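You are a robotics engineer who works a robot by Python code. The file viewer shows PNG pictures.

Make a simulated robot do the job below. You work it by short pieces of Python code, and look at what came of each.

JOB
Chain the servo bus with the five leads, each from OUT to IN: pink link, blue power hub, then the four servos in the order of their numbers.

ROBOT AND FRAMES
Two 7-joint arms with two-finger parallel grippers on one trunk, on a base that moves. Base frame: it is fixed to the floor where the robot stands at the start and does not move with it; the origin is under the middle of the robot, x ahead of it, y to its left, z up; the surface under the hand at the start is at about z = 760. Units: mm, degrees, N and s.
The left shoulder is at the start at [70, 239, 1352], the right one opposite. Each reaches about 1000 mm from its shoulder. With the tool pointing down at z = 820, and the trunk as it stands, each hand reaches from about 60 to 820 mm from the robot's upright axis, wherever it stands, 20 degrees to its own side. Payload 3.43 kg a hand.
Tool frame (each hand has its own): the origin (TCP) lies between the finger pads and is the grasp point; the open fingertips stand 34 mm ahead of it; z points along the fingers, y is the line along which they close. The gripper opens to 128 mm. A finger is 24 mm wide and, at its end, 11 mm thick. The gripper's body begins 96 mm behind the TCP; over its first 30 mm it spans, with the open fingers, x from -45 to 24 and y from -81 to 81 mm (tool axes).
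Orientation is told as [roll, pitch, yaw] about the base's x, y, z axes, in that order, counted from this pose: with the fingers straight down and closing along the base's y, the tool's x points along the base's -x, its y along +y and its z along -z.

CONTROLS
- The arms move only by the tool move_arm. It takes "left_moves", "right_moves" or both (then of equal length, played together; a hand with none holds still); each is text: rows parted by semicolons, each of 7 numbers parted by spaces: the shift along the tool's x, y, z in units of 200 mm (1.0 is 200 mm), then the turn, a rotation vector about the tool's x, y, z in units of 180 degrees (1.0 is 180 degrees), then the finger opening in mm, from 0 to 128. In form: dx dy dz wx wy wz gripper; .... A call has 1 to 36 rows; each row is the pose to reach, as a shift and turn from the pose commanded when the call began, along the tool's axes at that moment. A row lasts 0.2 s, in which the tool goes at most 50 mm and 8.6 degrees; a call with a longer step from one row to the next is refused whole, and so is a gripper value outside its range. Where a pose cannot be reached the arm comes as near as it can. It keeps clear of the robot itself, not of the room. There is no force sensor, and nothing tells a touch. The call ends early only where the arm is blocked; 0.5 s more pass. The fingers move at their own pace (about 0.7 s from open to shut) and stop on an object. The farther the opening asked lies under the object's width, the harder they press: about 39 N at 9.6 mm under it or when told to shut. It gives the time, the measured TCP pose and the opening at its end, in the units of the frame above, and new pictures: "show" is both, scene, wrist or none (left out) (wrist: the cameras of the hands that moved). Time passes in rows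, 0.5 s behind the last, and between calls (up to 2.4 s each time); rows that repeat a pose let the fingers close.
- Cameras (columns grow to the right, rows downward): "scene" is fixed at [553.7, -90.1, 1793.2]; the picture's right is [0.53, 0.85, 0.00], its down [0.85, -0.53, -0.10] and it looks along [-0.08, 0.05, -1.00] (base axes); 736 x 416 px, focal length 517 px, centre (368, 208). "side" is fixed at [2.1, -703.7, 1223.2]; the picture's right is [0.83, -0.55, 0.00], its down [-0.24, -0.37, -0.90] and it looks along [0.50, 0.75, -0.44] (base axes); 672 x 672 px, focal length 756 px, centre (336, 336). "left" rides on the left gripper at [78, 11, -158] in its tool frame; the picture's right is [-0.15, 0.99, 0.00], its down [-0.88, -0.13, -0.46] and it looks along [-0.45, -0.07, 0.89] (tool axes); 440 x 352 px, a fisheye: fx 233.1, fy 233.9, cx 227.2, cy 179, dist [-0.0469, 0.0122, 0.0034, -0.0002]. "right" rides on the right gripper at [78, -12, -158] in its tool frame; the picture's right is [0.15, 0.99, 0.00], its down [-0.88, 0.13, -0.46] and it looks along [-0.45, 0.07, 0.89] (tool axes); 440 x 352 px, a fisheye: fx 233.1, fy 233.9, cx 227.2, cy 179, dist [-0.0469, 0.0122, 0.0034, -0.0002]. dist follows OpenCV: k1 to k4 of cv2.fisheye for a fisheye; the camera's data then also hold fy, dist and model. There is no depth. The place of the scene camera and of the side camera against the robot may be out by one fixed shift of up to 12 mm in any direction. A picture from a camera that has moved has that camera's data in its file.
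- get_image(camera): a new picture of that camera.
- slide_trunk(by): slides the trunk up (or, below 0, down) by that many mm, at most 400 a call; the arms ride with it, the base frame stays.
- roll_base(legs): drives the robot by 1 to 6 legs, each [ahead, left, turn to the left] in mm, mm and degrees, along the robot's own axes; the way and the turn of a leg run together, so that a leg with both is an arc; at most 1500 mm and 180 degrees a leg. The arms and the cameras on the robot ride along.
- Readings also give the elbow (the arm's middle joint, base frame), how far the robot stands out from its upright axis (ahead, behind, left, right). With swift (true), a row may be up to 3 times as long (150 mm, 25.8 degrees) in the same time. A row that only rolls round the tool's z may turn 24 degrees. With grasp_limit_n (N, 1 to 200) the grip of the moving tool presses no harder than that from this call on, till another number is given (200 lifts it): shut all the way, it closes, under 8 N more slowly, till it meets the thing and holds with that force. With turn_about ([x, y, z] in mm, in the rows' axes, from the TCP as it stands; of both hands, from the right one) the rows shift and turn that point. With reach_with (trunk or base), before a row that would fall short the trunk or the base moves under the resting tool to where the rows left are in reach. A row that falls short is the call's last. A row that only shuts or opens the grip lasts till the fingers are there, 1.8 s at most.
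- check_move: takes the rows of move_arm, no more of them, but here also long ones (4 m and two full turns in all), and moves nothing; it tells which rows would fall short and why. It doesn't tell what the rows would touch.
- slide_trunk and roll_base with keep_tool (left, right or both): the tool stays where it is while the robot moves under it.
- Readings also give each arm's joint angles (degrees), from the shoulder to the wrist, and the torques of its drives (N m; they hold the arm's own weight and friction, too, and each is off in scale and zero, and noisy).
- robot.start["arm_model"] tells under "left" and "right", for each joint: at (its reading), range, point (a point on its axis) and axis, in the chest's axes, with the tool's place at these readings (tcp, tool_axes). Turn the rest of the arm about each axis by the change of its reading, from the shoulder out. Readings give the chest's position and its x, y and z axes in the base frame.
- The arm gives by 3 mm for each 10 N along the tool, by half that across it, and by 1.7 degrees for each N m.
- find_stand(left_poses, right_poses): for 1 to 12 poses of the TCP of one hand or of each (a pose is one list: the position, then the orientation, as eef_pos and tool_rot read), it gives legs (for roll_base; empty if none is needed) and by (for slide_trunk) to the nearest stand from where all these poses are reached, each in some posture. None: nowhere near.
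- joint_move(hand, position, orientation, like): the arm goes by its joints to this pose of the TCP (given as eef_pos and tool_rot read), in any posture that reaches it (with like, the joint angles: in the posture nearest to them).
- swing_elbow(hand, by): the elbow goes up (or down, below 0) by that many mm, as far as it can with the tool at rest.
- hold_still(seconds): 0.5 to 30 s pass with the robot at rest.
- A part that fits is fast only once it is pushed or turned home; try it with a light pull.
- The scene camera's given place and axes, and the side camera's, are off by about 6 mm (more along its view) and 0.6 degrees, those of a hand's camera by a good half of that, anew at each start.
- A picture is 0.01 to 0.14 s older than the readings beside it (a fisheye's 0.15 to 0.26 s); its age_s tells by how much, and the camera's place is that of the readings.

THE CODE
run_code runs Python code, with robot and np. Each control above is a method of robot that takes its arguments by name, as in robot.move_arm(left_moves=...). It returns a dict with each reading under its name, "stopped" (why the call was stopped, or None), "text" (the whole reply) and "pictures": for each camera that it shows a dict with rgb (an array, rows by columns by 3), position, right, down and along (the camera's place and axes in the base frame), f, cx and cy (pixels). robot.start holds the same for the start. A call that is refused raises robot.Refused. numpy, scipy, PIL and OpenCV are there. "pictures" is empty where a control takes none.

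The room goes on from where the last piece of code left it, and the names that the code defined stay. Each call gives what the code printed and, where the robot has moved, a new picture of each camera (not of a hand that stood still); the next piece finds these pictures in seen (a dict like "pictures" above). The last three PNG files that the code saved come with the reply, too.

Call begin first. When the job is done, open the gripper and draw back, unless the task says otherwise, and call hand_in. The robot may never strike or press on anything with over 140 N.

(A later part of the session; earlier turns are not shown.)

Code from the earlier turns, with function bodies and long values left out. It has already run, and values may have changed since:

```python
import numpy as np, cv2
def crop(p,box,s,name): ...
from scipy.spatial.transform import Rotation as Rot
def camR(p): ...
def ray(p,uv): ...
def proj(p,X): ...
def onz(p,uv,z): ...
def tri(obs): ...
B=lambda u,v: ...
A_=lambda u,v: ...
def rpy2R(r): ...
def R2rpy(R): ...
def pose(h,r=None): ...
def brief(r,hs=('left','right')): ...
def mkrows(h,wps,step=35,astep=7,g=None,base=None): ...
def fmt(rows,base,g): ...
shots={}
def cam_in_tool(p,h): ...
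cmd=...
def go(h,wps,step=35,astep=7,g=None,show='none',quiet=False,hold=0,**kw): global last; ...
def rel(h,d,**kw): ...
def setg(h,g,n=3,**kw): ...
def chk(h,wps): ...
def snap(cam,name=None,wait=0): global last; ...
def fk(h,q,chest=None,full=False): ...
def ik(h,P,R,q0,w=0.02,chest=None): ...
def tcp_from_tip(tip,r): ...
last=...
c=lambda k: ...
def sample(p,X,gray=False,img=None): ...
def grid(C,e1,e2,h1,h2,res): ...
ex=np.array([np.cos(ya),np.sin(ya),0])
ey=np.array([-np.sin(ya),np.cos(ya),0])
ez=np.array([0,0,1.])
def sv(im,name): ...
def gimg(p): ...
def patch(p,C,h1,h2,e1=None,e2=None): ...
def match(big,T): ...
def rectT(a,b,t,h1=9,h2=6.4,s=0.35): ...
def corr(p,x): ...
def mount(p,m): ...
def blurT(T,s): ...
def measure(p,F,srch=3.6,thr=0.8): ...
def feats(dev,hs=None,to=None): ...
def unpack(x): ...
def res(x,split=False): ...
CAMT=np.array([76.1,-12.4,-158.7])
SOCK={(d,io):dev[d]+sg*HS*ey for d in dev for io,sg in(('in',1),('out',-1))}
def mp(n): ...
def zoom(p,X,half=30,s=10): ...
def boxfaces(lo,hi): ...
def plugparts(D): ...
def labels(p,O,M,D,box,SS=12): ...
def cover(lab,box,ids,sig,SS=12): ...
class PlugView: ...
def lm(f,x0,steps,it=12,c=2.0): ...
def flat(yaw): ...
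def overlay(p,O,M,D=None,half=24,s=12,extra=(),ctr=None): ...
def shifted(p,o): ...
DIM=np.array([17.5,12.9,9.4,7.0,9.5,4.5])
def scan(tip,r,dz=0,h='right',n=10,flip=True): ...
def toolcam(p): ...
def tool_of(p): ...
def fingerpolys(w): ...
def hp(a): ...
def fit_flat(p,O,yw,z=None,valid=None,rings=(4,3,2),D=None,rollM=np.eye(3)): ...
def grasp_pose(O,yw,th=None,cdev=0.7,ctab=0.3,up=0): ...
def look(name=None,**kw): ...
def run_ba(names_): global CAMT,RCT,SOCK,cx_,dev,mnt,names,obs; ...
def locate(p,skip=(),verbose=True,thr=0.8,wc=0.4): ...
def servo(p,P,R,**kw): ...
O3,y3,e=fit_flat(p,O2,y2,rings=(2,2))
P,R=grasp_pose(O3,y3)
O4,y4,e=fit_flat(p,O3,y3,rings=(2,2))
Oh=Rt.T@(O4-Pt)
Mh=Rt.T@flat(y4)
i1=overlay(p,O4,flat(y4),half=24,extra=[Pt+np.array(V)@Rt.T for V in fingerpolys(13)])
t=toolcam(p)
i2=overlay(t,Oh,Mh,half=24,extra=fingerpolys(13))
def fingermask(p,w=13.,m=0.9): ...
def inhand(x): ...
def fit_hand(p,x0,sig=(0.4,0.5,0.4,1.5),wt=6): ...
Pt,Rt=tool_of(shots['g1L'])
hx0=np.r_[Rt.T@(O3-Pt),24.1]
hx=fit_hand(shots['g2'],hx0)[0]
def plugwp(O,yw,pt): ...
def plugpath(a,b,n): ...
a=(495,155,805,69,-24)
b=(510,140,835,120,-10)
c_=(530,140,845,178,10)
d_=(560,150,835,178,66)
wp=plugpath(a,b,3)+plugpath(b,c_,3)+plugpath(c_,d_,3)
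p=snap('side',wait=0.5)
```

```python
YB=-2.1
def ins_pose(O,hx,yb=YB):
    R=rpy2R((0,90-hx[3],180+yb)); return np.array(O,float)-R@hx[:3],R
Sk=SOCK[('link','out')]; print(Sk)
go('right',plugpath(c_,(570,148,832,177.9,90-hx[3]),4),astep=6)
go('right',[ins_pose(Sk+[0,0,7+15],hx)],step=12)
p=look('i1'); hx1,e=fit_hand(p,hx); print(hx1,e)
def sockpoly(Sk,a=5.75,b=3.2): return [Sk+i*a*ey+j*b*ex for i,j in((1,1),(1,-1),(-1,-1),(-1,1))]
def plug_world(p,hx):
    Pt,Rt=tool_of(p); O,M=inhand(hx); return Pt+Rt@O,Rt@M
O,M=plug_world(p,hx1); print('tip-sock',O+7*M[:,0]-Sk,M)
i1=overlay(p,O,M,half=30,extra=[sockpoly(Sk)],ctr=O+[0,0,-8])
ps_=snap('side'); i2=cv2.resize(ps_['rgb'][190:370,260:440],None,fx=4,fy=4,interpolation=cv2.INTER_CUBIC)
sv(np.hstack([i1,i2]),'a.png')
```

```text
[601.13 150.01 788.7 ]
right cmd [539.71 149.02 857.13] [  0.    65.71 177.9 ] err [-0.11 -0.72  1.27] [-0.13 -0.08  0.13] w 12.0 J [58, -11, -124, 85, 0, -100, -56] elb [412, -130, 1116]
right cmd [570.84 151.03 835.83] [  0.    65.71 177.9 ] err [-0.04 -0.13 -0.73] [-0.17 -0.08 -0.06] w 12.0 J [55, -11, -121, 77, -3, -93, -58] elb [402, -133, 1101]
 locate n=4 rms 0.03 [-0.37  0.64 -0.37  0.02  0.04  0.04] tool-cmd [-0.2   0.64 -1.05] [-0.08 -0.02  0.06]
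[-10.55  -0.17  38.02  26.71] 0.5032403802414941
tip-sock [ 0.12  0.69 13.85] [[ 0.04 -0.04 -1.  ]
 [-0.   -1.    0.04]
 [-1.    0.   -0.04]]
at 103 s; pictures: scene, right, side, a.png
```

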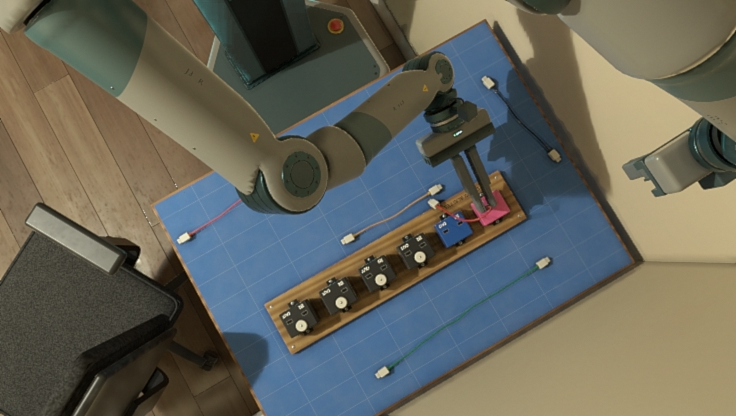

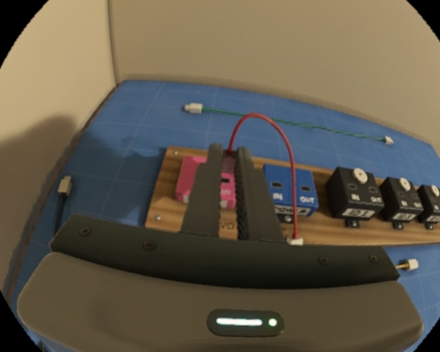

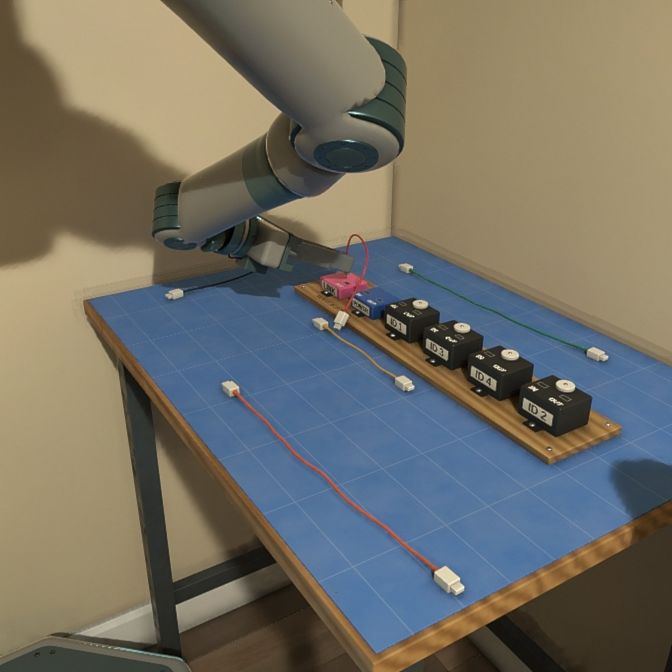

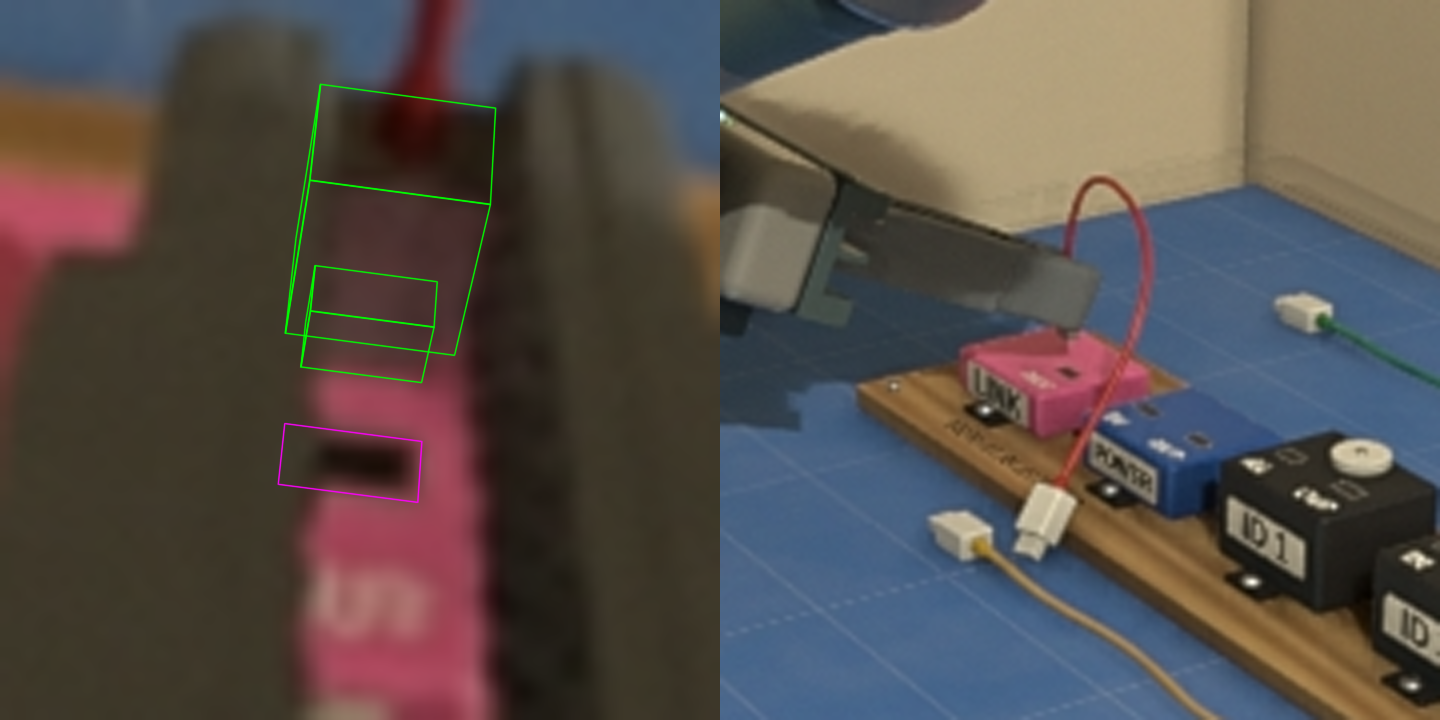

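```python
def tiperr(p,hx,Sk):
    O,M=plug_world(p,hx); d=O+7*M[:,0]-Sk; return np.array([d@ex,d@ey,d[2]])
def view_ins(p,hx,Sk,gain=1.6,half=26,s=12):
    O,M=plug_world(p,hx); q=dict(p); q['rgb']=(255*np.clip(p['rgb']/255.*gain,0,1)**0.8).astype(np.uint8)
    return overlay(q,O,M,half=half,s=s,extra=[sockpoly(Sk)],ctr=O+[0,0,-2])
servo(p,*ins_pose(Sk+[0,0,7+3],hx),step=4)
p=look('i2'); print(tiperr(p,hx,Sk))
servo(p,*ins_pose(Sk+[0,0,7+1.5],hx),step=4)
p=look('i3'); print(tiperr(p,hx,Sk))
ps_=snap('side'); i2=cv2.resize(ps_['rgb'][256:308,322:374],None,fx=12,fy=12,interpolation=cv2.INTER_CUBIC)
sv(np.hstack([view_ins(p,hx,Sk),i2]),'a.png')
```

```text
right cmd [571.04 150.39 824.87] [ -0.18  65.69 177.68] err [ 0.26 -0.19  0.33] [-0.25 -0.21  0.09] w 12.0 J [54, -11, -122, 75, -3, -92, -58] elb [398, -131, 1094]
 locate n=3 rms 0.08 [-0.48  0.41 -0.05 -0.05  0.04  0.09] tool-cmd [-0.22  0.11 -0.41] [-0.22 -0.08  0.07]
[ 0.03 -0.59  3.67]
right cmd [571.06 150.92 822.73] [ -0.52  65.63 177.35] err [ 0.54  0.08 -0.03] [-0.16  0.44  0.07] w 12.0 J [54, -11, -122, 75, -3, -92, -58] elb [398, -131, 1094]
 locate n=3 rms 0.08 [-0.74  0.62 -0.4  -0.02  0.06  0.08] tool-cmd [-0.38  0.86  0.03] [-0.1   0.27  0.14]
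[-0.39  0.84  1.75]
at 105 s; pictures: scene, right, side, a.png
```

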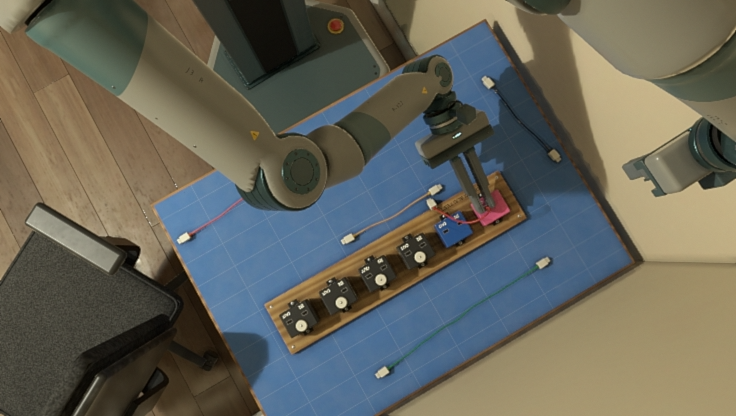

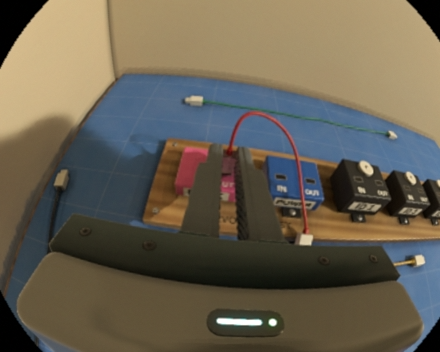

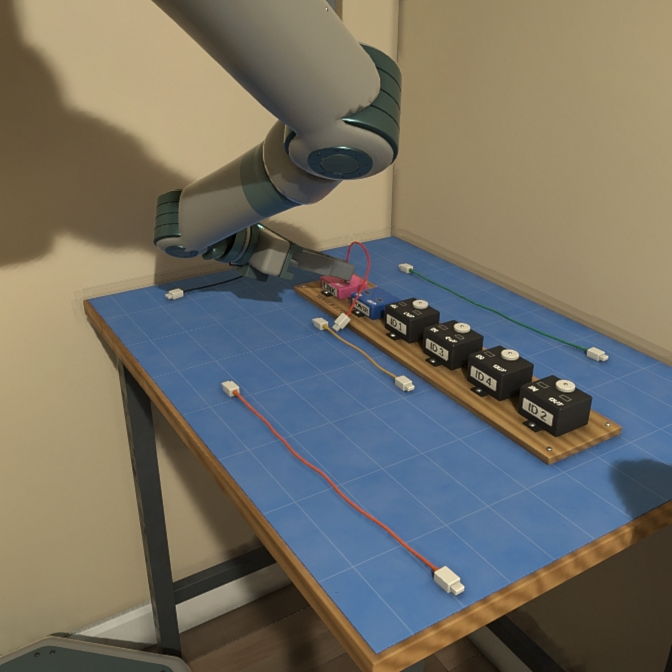

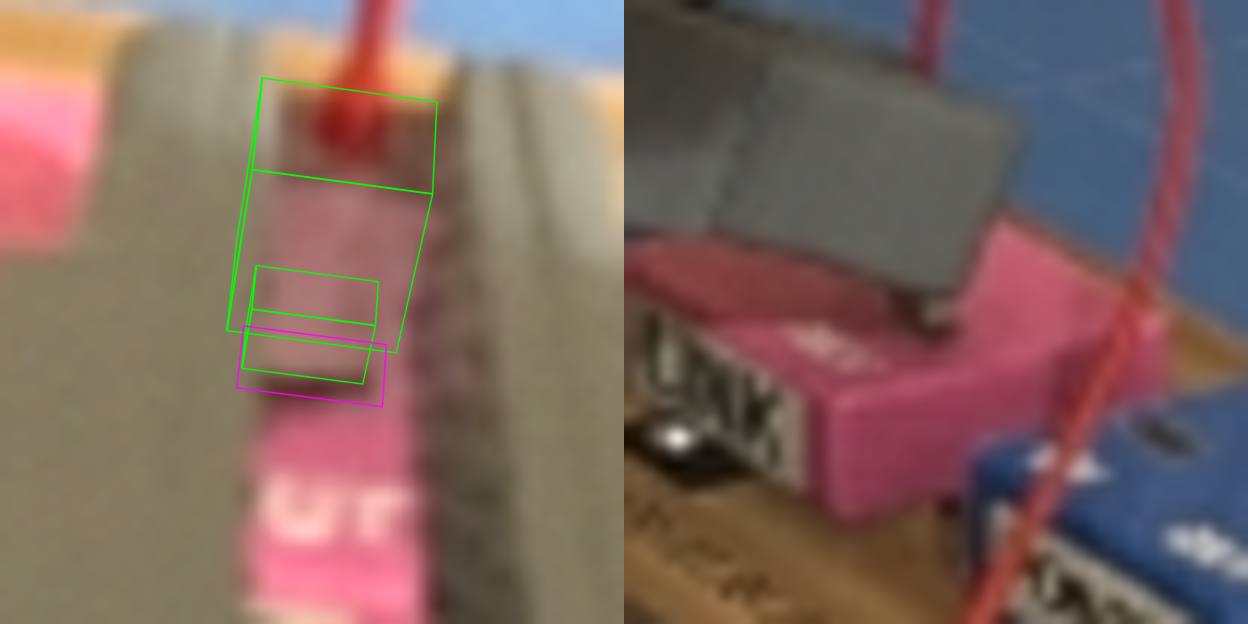

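```python
def nudge(dx=0,dy=0,dz=0,**kw):
    kw.setdefault('quiet',True); kw.setdefault('step',2)
    return rel('right',dx*ex+dy*ey+dz*ez,**kw)
def status(hx,Sk,name=None,skip=()):
    p=look(name,verbose=False,wc=0.0,skip=skip); e=tiperr(p,hx,Sk); Pc,Rc=cmd['right']; O,M=inhand(hx); d=Pc+Rc@(O+7*M[:,0])-Sk
    dr=np.degrees(Rot.from_matrix(tool_of(p)[1]@Rc.T).as_rotvec())
    print('tip',e,'cmdtip',np.array([d@ex,d@ey,d[2]]),'n',p['nf'],'drot',dr,'tq',last['right_joint torques'],'w',last['right_gripper_width']); return p,e
nudge(0.3,-0.6,0); p,e=status(hx,Sk)
for i in range(3):
    nudge(dz=-1.5); p,e=status(hx,Sk)
ps_=snap('side'); i2=cv2.resize(ps_['rgb'][256:308,322:374],None,fx=12,fy=12,interpolation=cv2.INTER_CUBIC)
sv(np.hstack([view_ins(p,hx,Sk),i2]),'a.png')
```

```text
tip [0.02 0.68 1.51] cmdtip [ 0.47 -0.62  1.86] n 3 drot [-0.12  0.41  0.16] tq [20.39, -7.37, 7.57, 1.94, -0.94, -0.7, 0.16] w 12.0
tip [ 0.63  0.06 -0.51] cmdtip [ 0.47 -0.62  0.36] n 3 drot [-0.19  0.27  0.14] tq [19.7, -7.27, 7.46, 1.24, -0.79, -0.52, 0.14] w 12.0
tip [ 0.47  0.14 -0.78] cmdtip [ 0.47 -0.62 -1.14] n 3 drot [-0.15  0.07  0.08] tq [17.6, -8.65, 6.9, 1.57, -0.49, -0.25, 0.14] w 12.0
tip [ 0.5   0.17 -1.94] cmdtip [ 0.47 -0.62 -2.64] n 3 drot [-0.16 -0.04  0.13] tq [16.79, -7.78, 6.71, 2.15, -0.01, 0.14, 0.11] w 12.0
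at 109 s; pictures: scene, right, side, a.png
```

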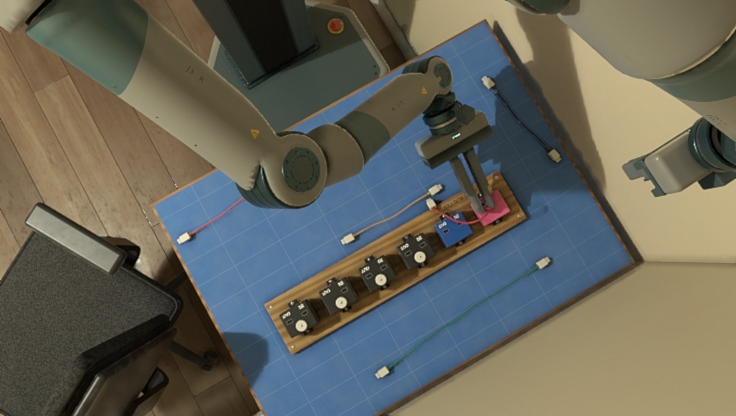

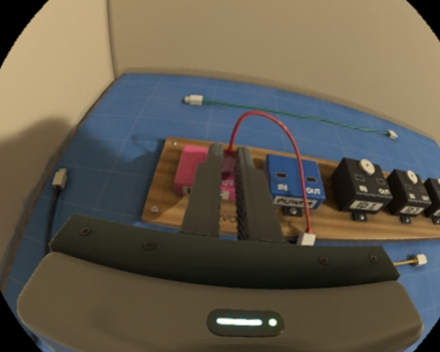

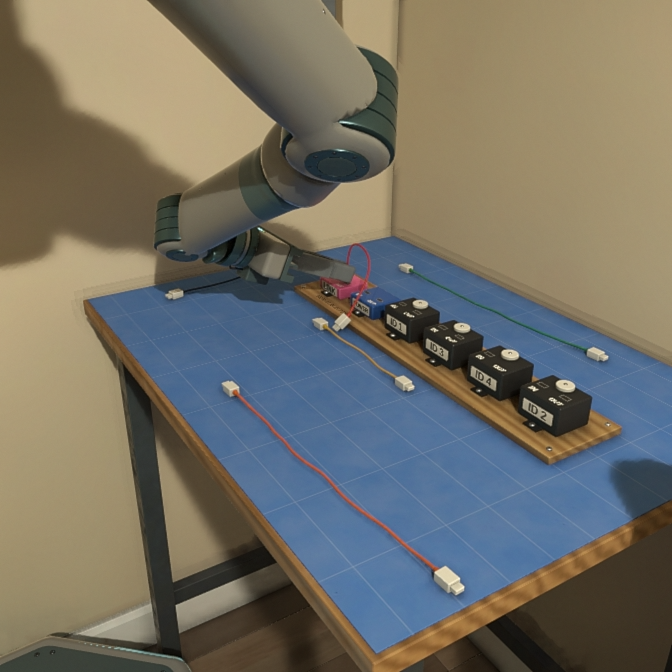

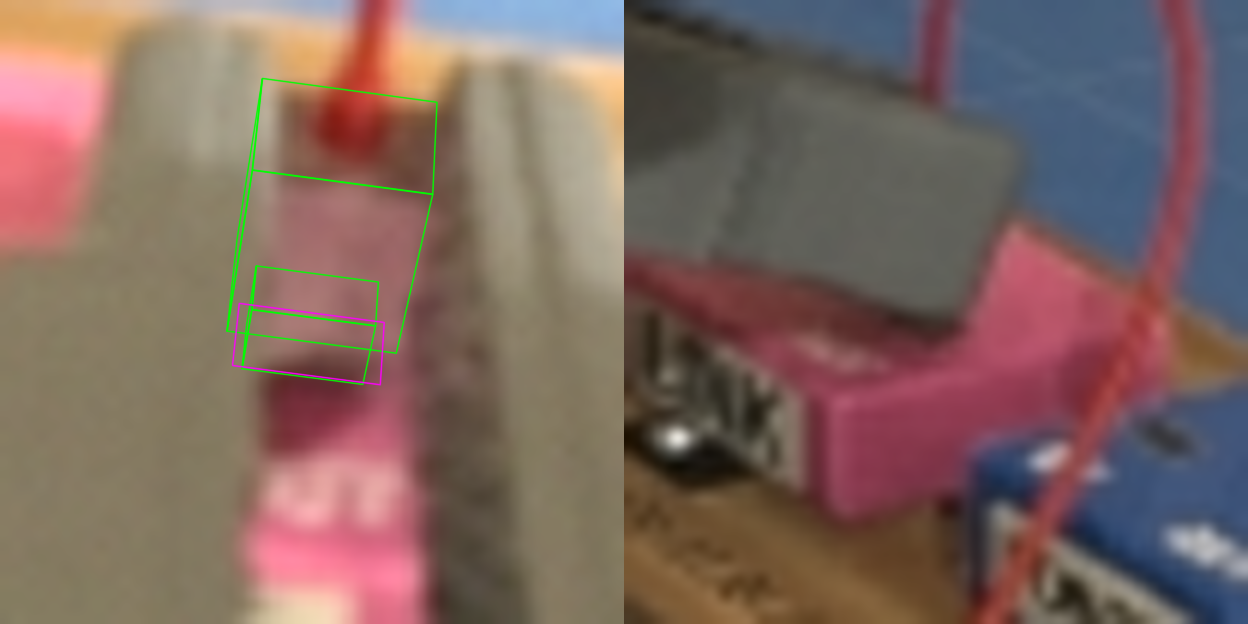

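```python
for i in range(4):
    nudge(dz=-1.3); p,e=status(hx,Sk)
    if last['right_joint torques'][5]>3.0: break
ps_=snap('side'); i2=cv2.resize(ps_['rgb'][256:308,322:374],None,fx=12,fy=12,interpolation=cv2.INTER_CUBIC)
sv(np.hstack([view_ins(p,hx,Sk),i2]),'a.png')
```

```text
tip [ 0.41  0.49 -2.59] cmdtip [ 0.47 -0.62 -3.94] n 3 drot [-0.1  -0.2   0.08] tq [16.05, -7.94, 6.22, 2.45, 0.26, 0.38, 0.11] w 12.0
tip [ 0.51  0.42 -3.15] cmdtip [ 0.47 -0.62 -5.24] n 3 drot [ 0.05 -0.47  0.08] tq [14.34, -8.39, 6.03, 2.36, 0.47, 0.71, 0.21] w 12.0
tip [ 0.93  0.36 -4.39] cmdtip [ 0.47 -0.62 -6.54] n 3 drot [ 0.03 -0.63 -0.14] tq [13.84, -7.81, 5.95, 2.34, 0.89, 0.99, 0.11] w 12.0
tip [ 0.54  0.6  -5.63] cmdtip [ 0.47 -0.62 -7.84] n 3 drot [ 0.11 -0.36 -0.02] tq [15.15, -8.03, 6.18, 2.47, 0.43, 0.71, 0.13] w 12.0
at 113 s; pictures: scene, right, side, a.png
```

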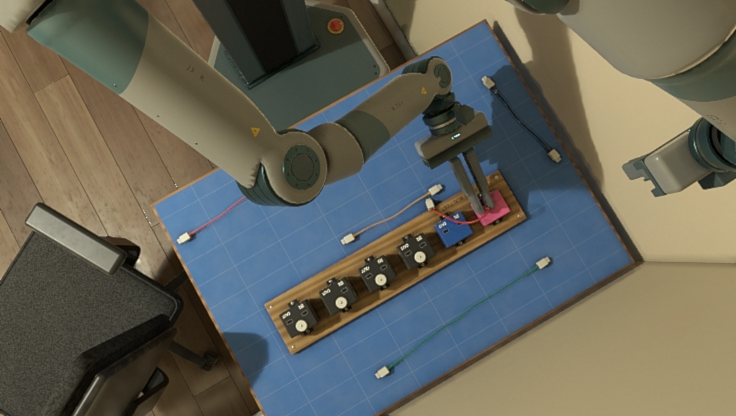

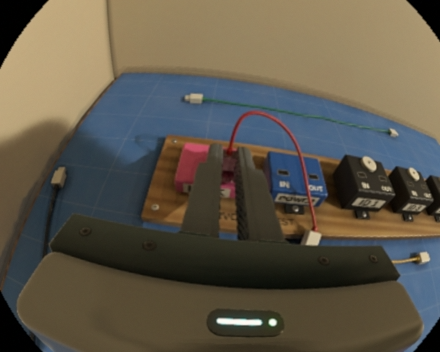

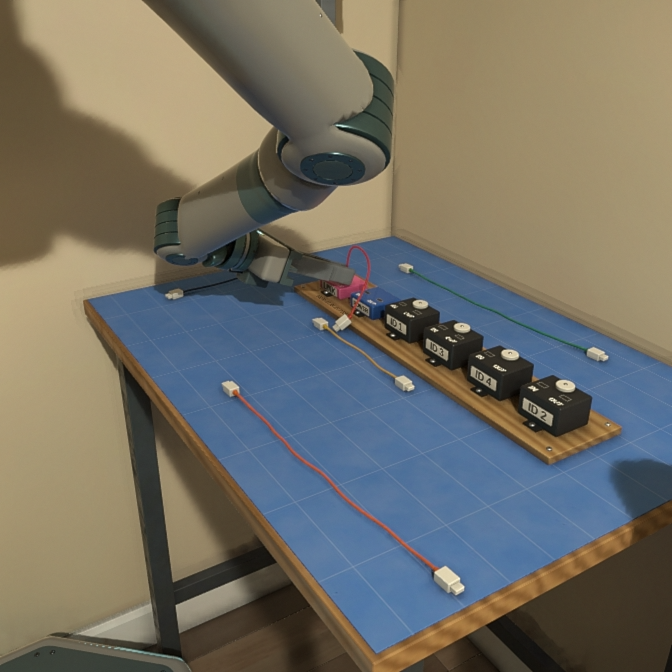

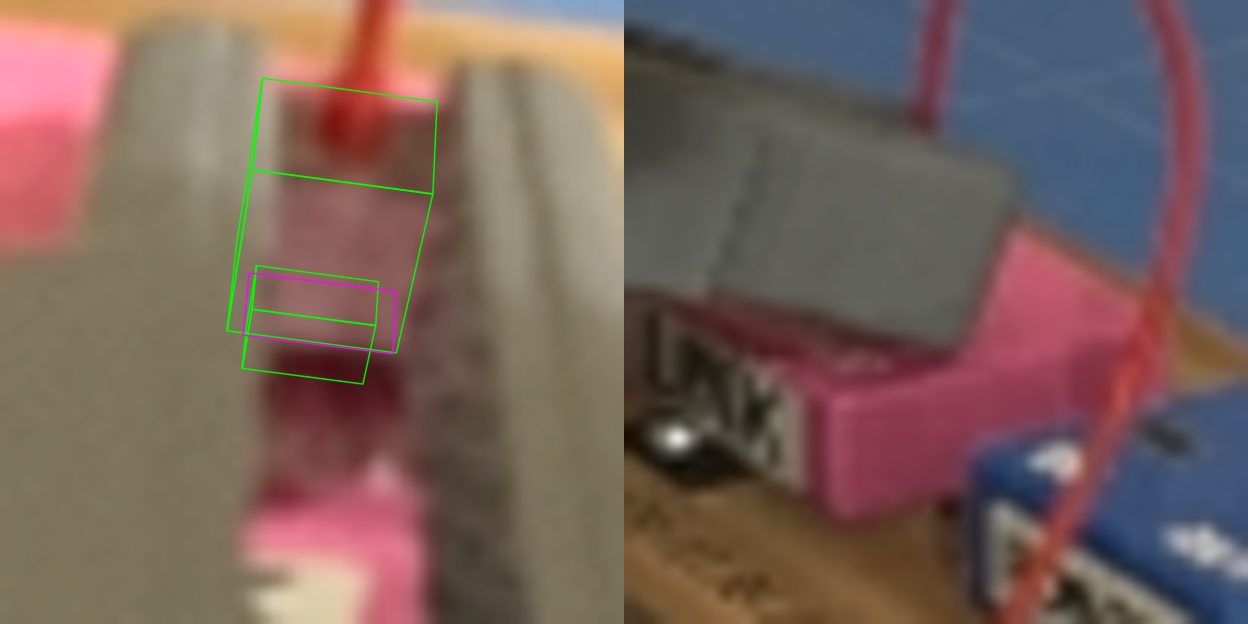

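```python
for i in range(5):
    nudge(dz=-1.2); p,e=status(hx,Sk)
    if last['right_joint torques'][5]>2.8: break
ps_=snap('side'); i2=cv2.resize(ps_['rgb'][256:308,322:374],None,fx=12,fy=12,interpolation=cv2.INTER_CUBIC)
sv(np.hstack([view_ins(p,hx,Sk),i2]),'a.png')
```

```text
tip [ 0.55  0.44 -7.1 ] cmdtip [ 0.47 -0.62 -9.04] n 3 drot [ 0.2  -0.47  0.09] tq [14.04, -7.34, 6.11, 2.56, 0.66, 0.38, 0.15] w 12.0
tip [ 0.93  0.37 -7.72] cmdtip [  0.47  -0.62 -10.24] n 3 drot [ 0.06 -0.57 -0.18] tq [13.95, -7.49, 5.6, 2.19, 0.92, 0.88, 0.14] w 12.0
tip [ 0.79  0.44 -7.69] cmdtip [  0.47  -0.62 -11.44] n 3 drot [ 0.03 -0.84 -0.12] tq [12.93, -6.73, 5.4, 1.76, 1.2, 1.3, 0.16] w 12.0
tip [ 0.81  0.5  -7.7 ] cmdtip [  0.47  -0.62 -12.64] n 3 drot [ 0.06 -0.95 -0.14] tq [11.59, -6.94, 4.5, 2.37, 1.79, 1.61, 0.15] w 12.0
tip [ 1.01  0.4  -7.89] cmdtip [  0.47  -0.62 -13.84] n 3 drot [ 0.05 -1.23 -0.15] tq [10.5, -6.91, 4.43, 2.04, 2.23, 1.94, 0.2] w 12.0
at 118 s; pictures: scene, side, a.png
```

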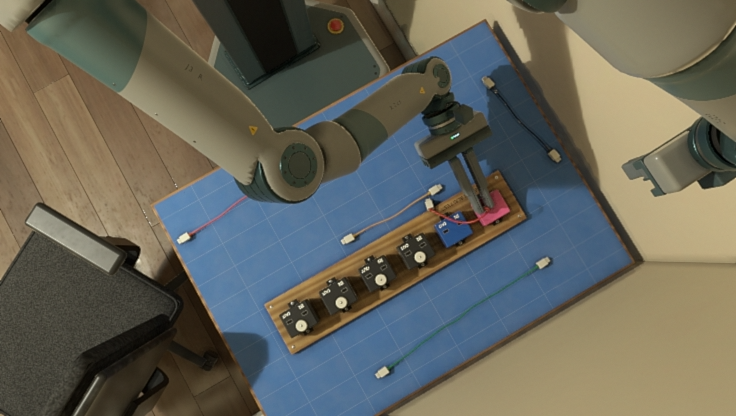

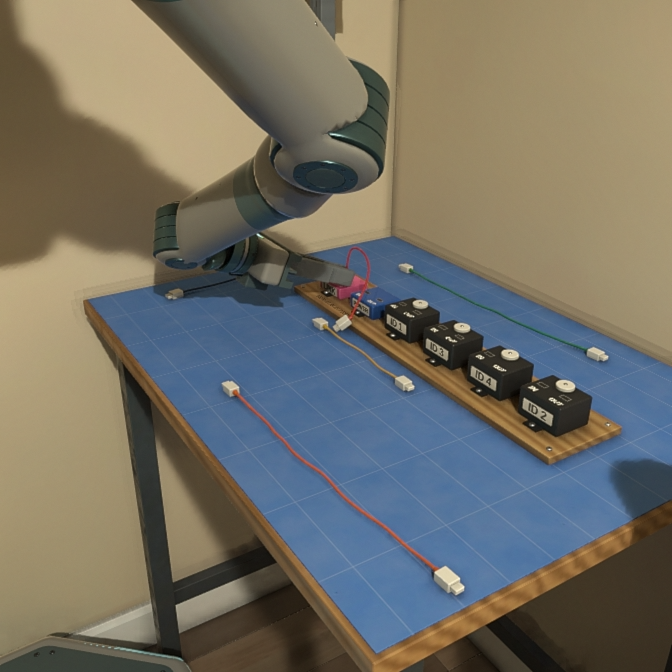

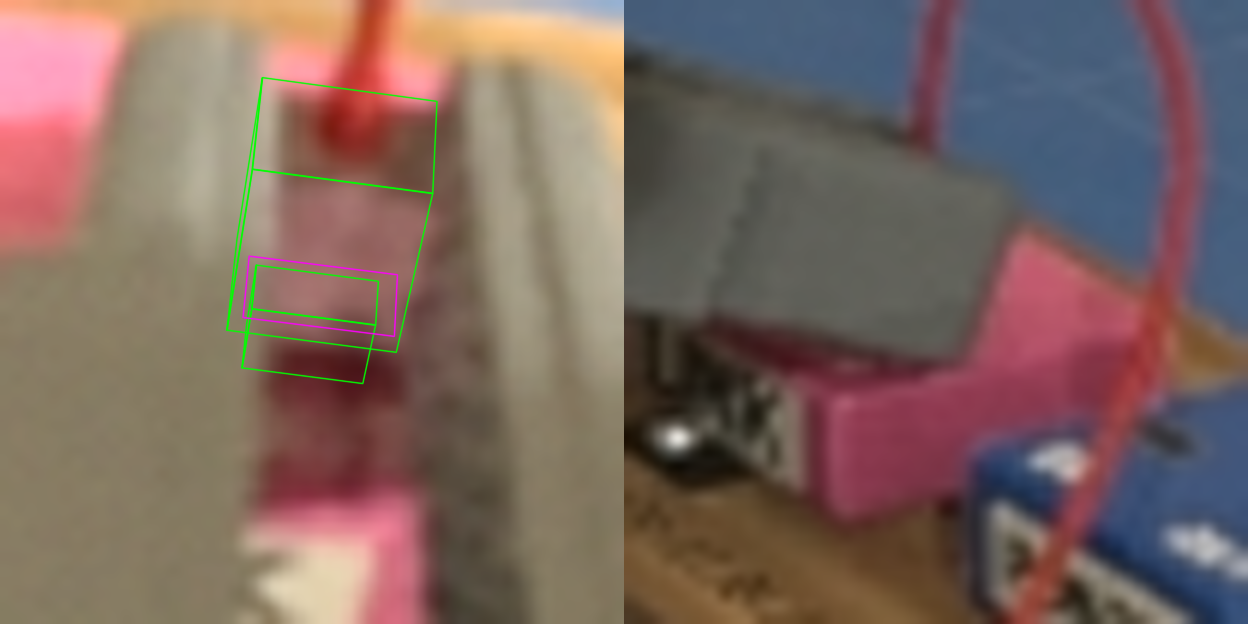

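```python
nudge(dz=3.0,dy=0.6); p,e=status(hx,Sk)
nudge(dz=3.0); p,e=status(hx,Sk)
nudge(dz=1.2); p,e=status(hx,Sk)
nudge(dz=1.0); p,e=status(hx,Sk)
```

```text
tip [ 0.9   0.46 -7.89] cmdtip [  0.47  -0.02 -10.84] n 3 drot [ 0.03 -0.63 -0.16] tq [14.37, -6.87, 5.62, 2.5, 0.87, 0.89, 0.13] w 12.0
tip [ 0.73  0.42 -7.89] cmdtip [ 0.47 -0.02 -7.84] n 3 drot [ 0.04 -0.1  -0.01] tq [17.83, -8.33, 7.23, 2.62, -0.37, -0.11, 0.13] w 12.0
tip [ 0.71  0.41 -7.81] cmdtip [ 0.47 -0.02 -6.64] n 3 drot [0.08 0.13 0.02] tq [18.75, -8.72, 7.5, 2.69, -0.72, -0.29, 0.17] w 12.0
tip [ 0.87  0.35 -7.89] cmdtip [ 0.47 -0.02 -5.64] n 3 drot [-0.03  0.25 -0.05] tq [20.48, -9.42, 8.25, 3.19, -1.44, -0.68, 0.13] w 12.0
at 122 s; pictures: scene, side
```

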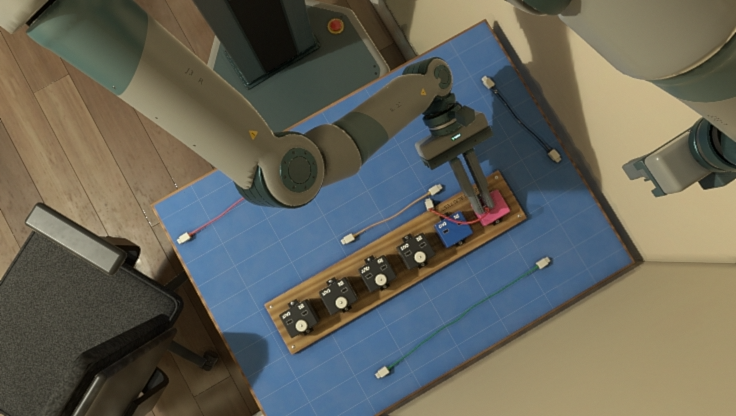

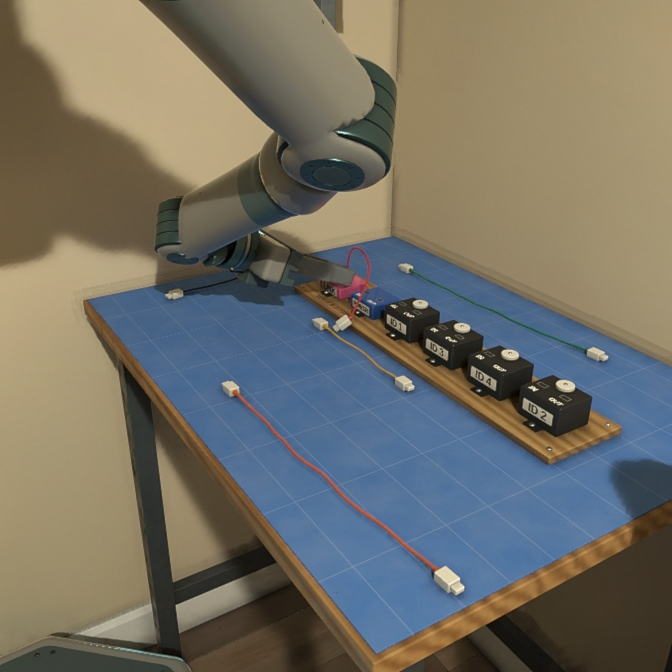

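```python
nudge(dz=1.3); p,e=status(hx,Sk)
nudge(dz=-7); p,e=status(hx,Sk)
nudge(dz=4.5); p,e=status(hx,Sk)
setg('right',22,3); p,e=status(hx,Sk)
P,R=cmd['right']
go('right',[(P+[0,0,3]-10*R[:,2],None),(P+[0,0,3]-45*R[:,2],None)],step=10)
p=look('v1')
Mi=np.stack([-ez,-ey,-ex],1)
sv(np.hstack([overlay(p,Sk,Mi,half=26),zoom(p,Sk+[0,0,5],26,12)]),'a.png')
```

```text
tip [ 0.89  0.22 -7.87] cmdtip [ 0.47 -0.02 -4.34] n 3 drot [ 0.02  0.55 -0.02] tq [22.95, -10.06, 9.04, 2.77, -2.21, -1.1, 0.09] w 12.0
tip [ 0.95  0.42 -7.77] cmdtip [  0.47  -0.02 -11.34] n 3 drot [-0.02 -0.72 -0.18] tq [14.37, -8.65, 5.83, 2.14, 0.66, 1.23, 0.23] w 12.0
tip [ 0.95  0.31 -8.01] cmdtip [ 0.47 -0.02 -6.84] n 3 drot [-0.02  0.1  -0.04] tq [18.87, -9.49, 7.35, 2.36, -0.97, -0.29, 0.19] w 12.0
right cmd [571.36 150.91 814.03] [ -0.52  65.63 177.35] err [ 0.74  0.29 -0.73] [-0.08  0.13 -0.05] w 21.7 J [52, -11, -120, 73, -5, -91, -59] elb [390, -131, 1085]
tip [ 0.42  0.59 -7.95] cmdtip [ 0.47 -0.02 -6.84] n 3 drot [-0.05  0.12 -0.06] tq [19.67, -8.1, 7.85, 1.92, -0.95, -0.61, 0.18] w 21.7
right cmd [530.4  152.39 835.6 ] [ -0.52  65.63 177.35] err [ 0.3   0.31 -0.8 ] [-0.08  0.13 -0.05] w 21.7 J [52, -10, -120, 81, -6, -99, -60] elb [389, -133, 1084]
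 locate n=3 rms 0.07 [-1.2   0.78 -0.19  0.05  0.05  0.01] tool-cmd [-1.38  0.93 -0.68] [-0.    0.13 -0.02]
at 129 s; pictures: scene, right, side, a.png
```

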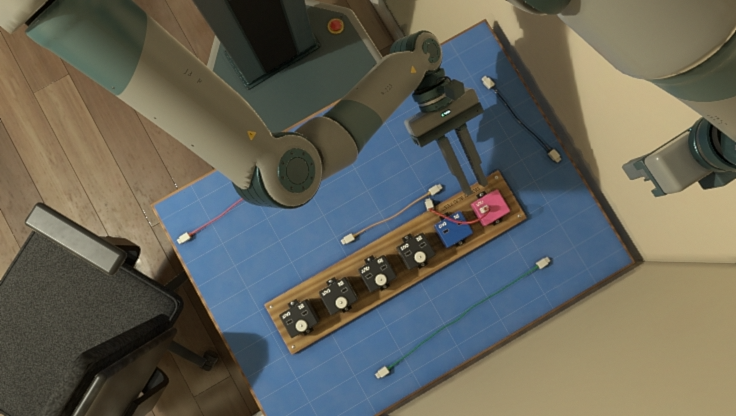

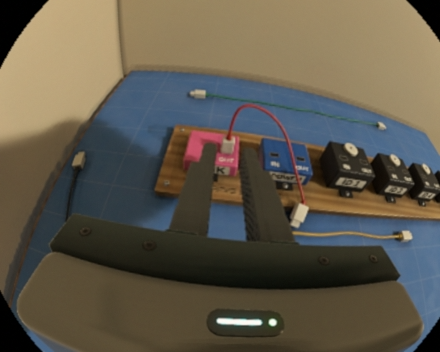

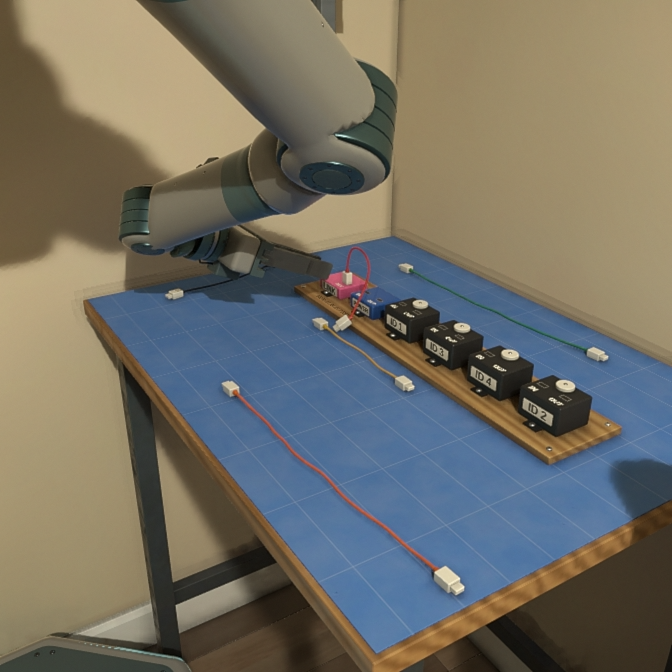

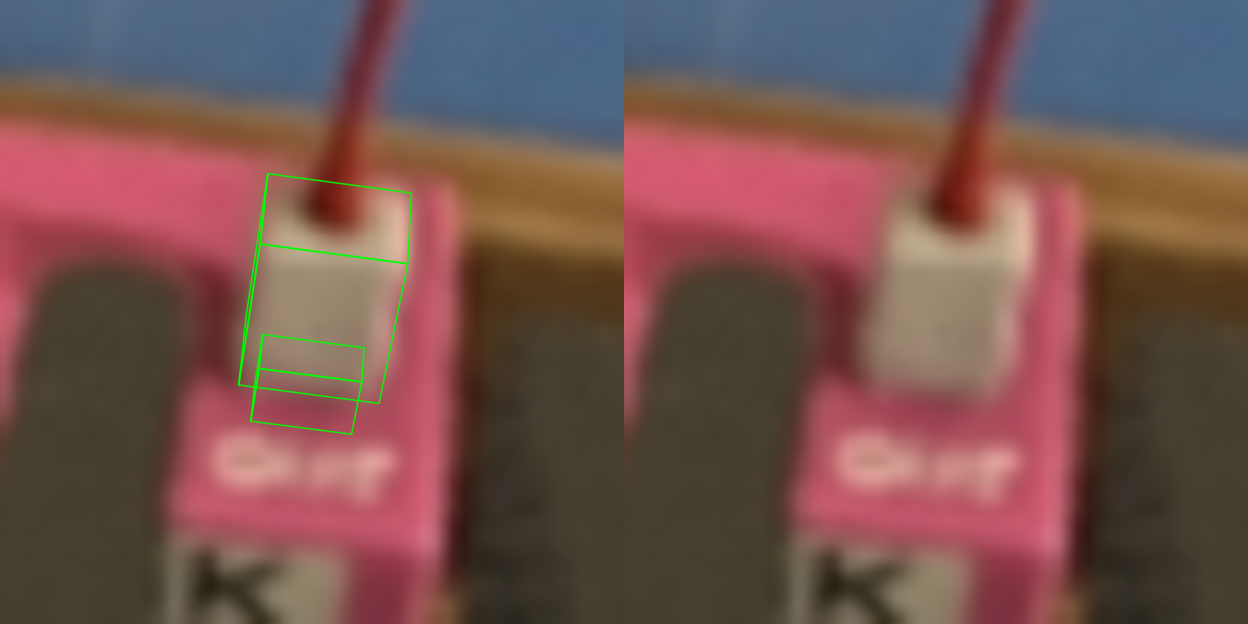

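```python
def view_pose(X,yw,pt,back=50,side=0):
    R=rpy2R((0,pt,yw)); tgt=np.array([0,side,34.]); d=(tgt-CAMT)/np.linalg.norm(tgt-CAMT)
    return np.array(X,float)-R@(tgt+back*d+[12,0,0]),R
X=onz(p,(299,214),775); print(X)
setg('right',60,1,quiet=True)
for i,(yw,pt) in enumerate([(178,45),(140,35),(205,25)]):
    P,R=view_pose(X,yw,pt,55); print(P)
    go('right',[(P,R)]); look('w%d'%i)
sv(np.hstack([zoom(shots[n],X,24,9) for n in('v1L','w0L','w1L','w2L')]),'a.png')
```

```text
[534.7   70.45 775.  ]
[480.45  75.38 840.93]
right cmd [480.45  75.38 840.93] [  0.  45. 178.] err [ 0.25 -3.18 -1.93] [ 0.21 -0.01 -0.19] w 59.8 J [55, 3, -113, 104, 8, -99, -64] elb [416, -233, 1093]
 locate n=5 rms 0.10 [-0.65  0.06 -0.17  0.03  0.04 -0.09] tool-cmd [-0.84 -1.53 -0.98] [ 0.09  0.03 -0.21]
[504.39  99.84 849.38]
right cmd [504.39  99.84 849.38] [ -0.  35. 140.] err [-0.99 -0.34 -1.38] [ 0.13  0.41 -0.11] w 59.8 J [49, -8, -92, 83, 22, -112, -53] elb [385, -149, 1075]
 locate n=6 rms 0.06 [-1.26  0.42 -0.01  0.07  0.05 -0.03] tool-cmd [-2.    0.42 -1.02] [ 0.16  0.24 -0.06]
[507.53  61.14 855.56]
right cmd [507.53  61.14 855.56] [   0.   25. -155.] err [-1.93 -0.84 -0.76] [ 0.   -0.22  0.16] w 59.8 J [62, 14, -104, 107, 32, -75, -100] elb [444, -312, 1148]
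 locate n=7 rms 0.07 [-0.84  0.37 -0.12  0.01  0.05  0.  ] tool-cmd [-1.5  -0.14 -0.5 ] [ 0.06 -0.01  0.05]
at 137 s; pictures: scene, right, side, a.png
```

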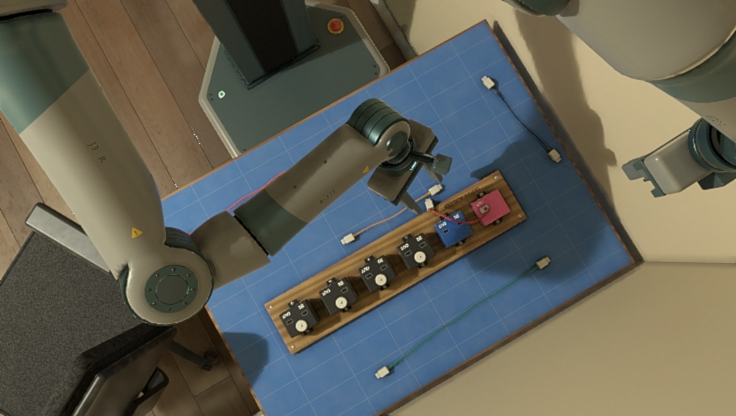

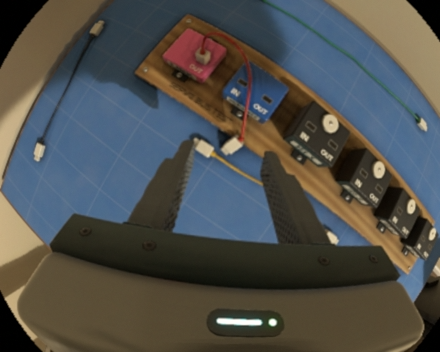

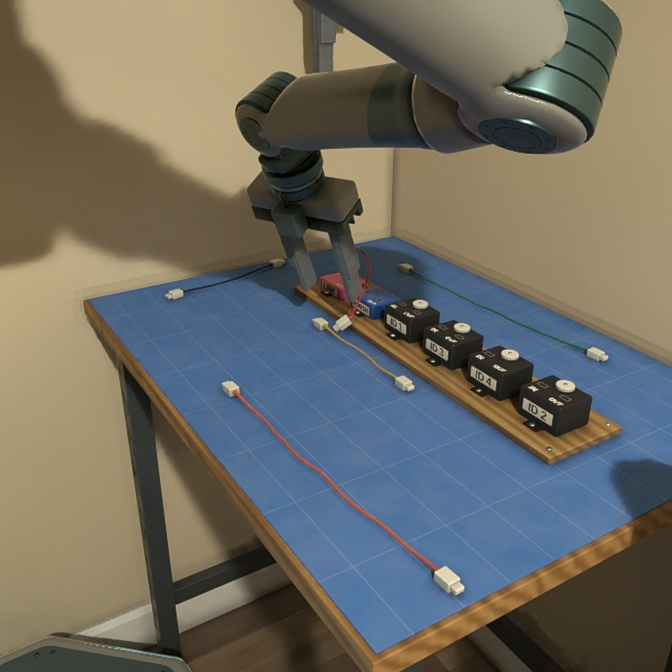

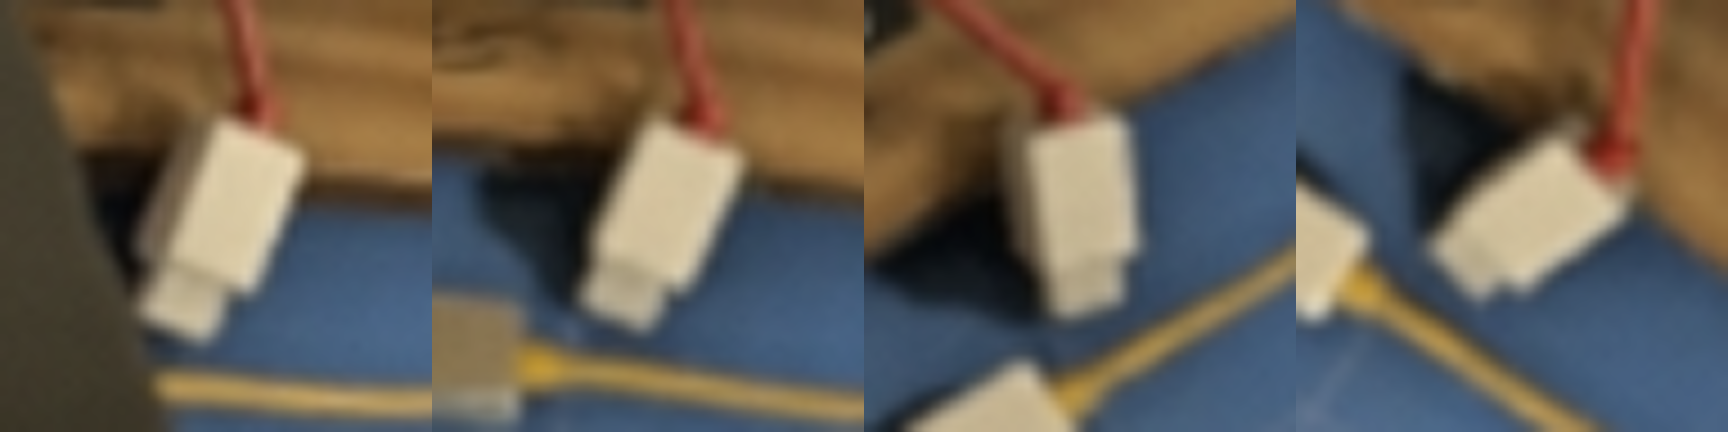

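```python
def unzoom(p,X,px,half=24,s=9,off=0):
    return np.round(proj(p,X))-half+(np.array(px,float)-[off,0]+0.5)/s-0.5
def pose_from_face(C):
    L,W,T=DIM[:3]; C=np.array(C); a=(C[2]+C[3]-C[0]-C[1]); a/=np.linalg.norm(a); w=(C[1]+C[2]-C[0]-C[3]); w-=a*(w@a); w/=np.linalg.norm(w); t=np.cross(a,w)
    return C.mean(0),a,w,t
def fit6(views,O,M,rings=(3,2,2),valids=None,so=0.25):
    n=len(views); offs=np.zeros((n,2)); valids=valids or [None]*n
    for ring in rings:
        vs=[PlugView(shifted(p,o),O,M,DIM,ring=ring,valid=vl) for p,o,vl in zip(views,offs,valids)]
        def un(x):
            Mn=Rot.from_rotvec(np.radians(x[3:6])).as_matrix()@M; return O-5*M[:,0]+x[:3]+5*Mn[:,0],Mn
        def f(x):
            On,Mn=un(x); r=[]
            for i,v in enumerate(vs):
                v.p=shifted(views[i],x[6+2*i:8+2*i]); r.append(v.resid(On,Mn,DIM))
            return np.concatenate(r+[np.tile(x[6:]/so,20)])
        x,r,H=lm(f,np.r_[np.zeros(6),offs.ravel()],[.3]*3+[2]*3+[.3]*2*n,it=8); O,M=un(x); offs=x[6:].reshape(-1,2)
    print('fit6',O,'a',M[:,0],'w',M[:,1],'t',M[:,2],'rms %.2f'%np.sqrt(np.mean(r**2)),offs.ravel()); return O,M,offs
vn=['v1L','w0L','w1L','w2L']; V=[shots[n] for n in vn]
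pts=[[(222,117),(305,155),(248,292),(165,255)],[(655,118),(745,155),(685,290),(595,255)],[(1030,135),(1128,118),(1138,252),(1045,268)],[(1565,135),(1630,210),(1525,292),(1455,222)]]
C=[tri([(V[i],unzoom(V[i],X,pts[i][k],off=432*i)) for i in range(4)])[0] for k in range(4)]; print(np.array(C))
cc,a_,w_,t_=pose_from_face(C)
if t_@(V[0]['position']-cc)<0: w_,t_=-w_,-t_
M2=np.stack([a_,w_,t_],1); O2=cc+a_*DIM[0]/2-t_*DIM[2]/2
O2,M2,offs=fit6(V,O2,M2)
sv(np.hstack([overlay(shifted(p,o),O2,M2,half=22,s=10) for p,o in zip(V,offs)]),'a.png')
```

```text
[[545.75  70.92 780.47]
 [542.3   59.46 778.97]
 [528.62  64.9  768.62]
 [531.54  76.59 771.27]]
fit6 [532.48  71.28 766.92] a [-0.8   0.32 -0.51] w [-0.23 -0.94 -0.23] t [-0.55 -0.07  0.83] rms 0.74 [ 0.22  0.19 -0.05  0.02 -0.05 -0.12 -0.05 -0.14]
at 137 s; pictures: a.png
```

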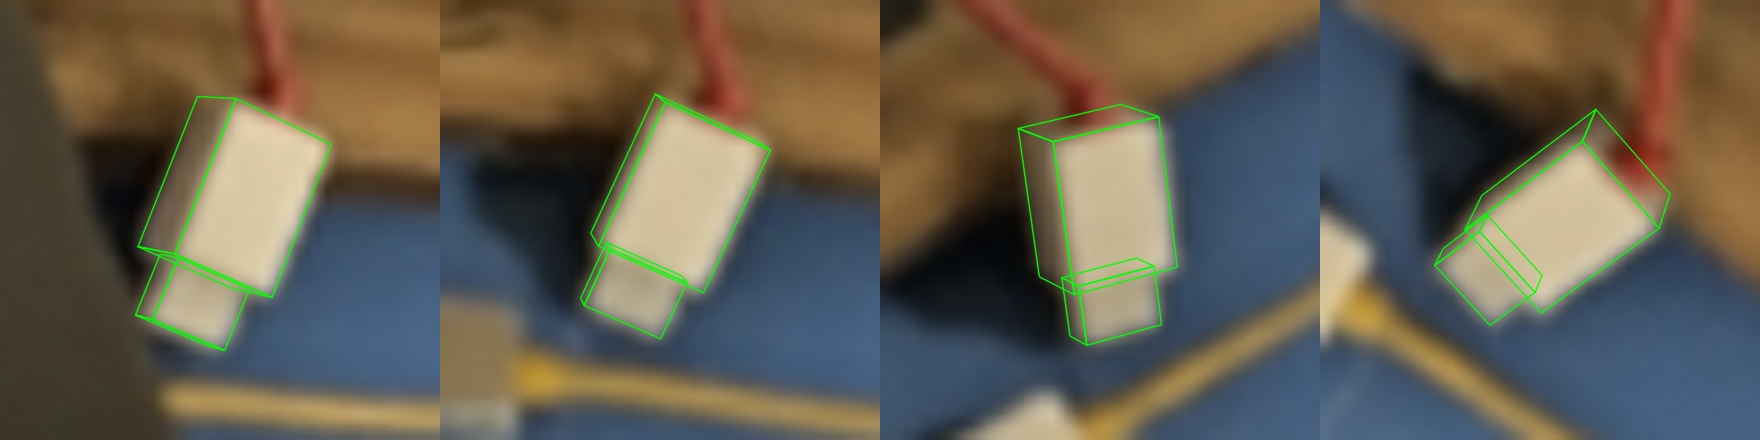

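```python
HX0=np.array([-10.2,0,38.2,24.])
def grasp6(O,M,hx=HX0):
    Oh,Mh=inhand(hx); R=M@Mh.T; return O-R@Oh,R
P,R=grasp6(O2,M2); print(P,R2rpy(R))
def lowest(P,R,w): return np.array([P+R@[x,y,34] for x in(-12,12) for y in(-w/2-11,w/2+11)])
print(lowest(P,R,22))
wp=[(P-60*R[:,2],R),(P-22*R[:,2],R)]; chk('right',wp)
go('right',wp,g=26,step=15)
p=look('w3'); Pt,Rt=tool_of(p)
O2b,M2b,offs=fit6(V+[p],O2,M2,rings=(2,))
sv(overlay(p,O2b,M2b,half=36,extra=[Pt+np.array(F)@Rt.T for F in fingerpolys(28)]),'a.png')
```

```text
[535.32  61.11 805.02] [-13.69   7.23 164.5 ]
[[535.08  91.71 775.91]
 [524.92  50.17 765.58]
 [558.03  85.35 778.93]
 [547.87  43.8  768.6 ]]
every row is in reach
right cmd [531.34  56.81 826.23] [-13.69   7.23 164.5 ] err [-0.04  0.49 -0.23] [-0.2  -0.02  0.17] w 25.9 J [55, 15, -90, 95, 45, -72, -81] elb [415, -318, 1105]
 locate n=10 rms 0.10 [-0.46  0.92 -0.68 -0.08  0.02  0.02] tool-cmd [-0.83  0.85 -0.77] [-0.2   0.04  0.1 ]
fit6 [532.7   71.22 766.58] a [-0.79  0.32 -0.52] w [-0.23 -0.95 -0.23] t [-0.57 -0.07  0.82] rms 0.77 [ 0.27  0.17 -0.04  0.02  0.03 -0.05 -0.11 -0.04 -0.16 -0.12]
at 140 s; pictures: scene, right, side, a.png
```

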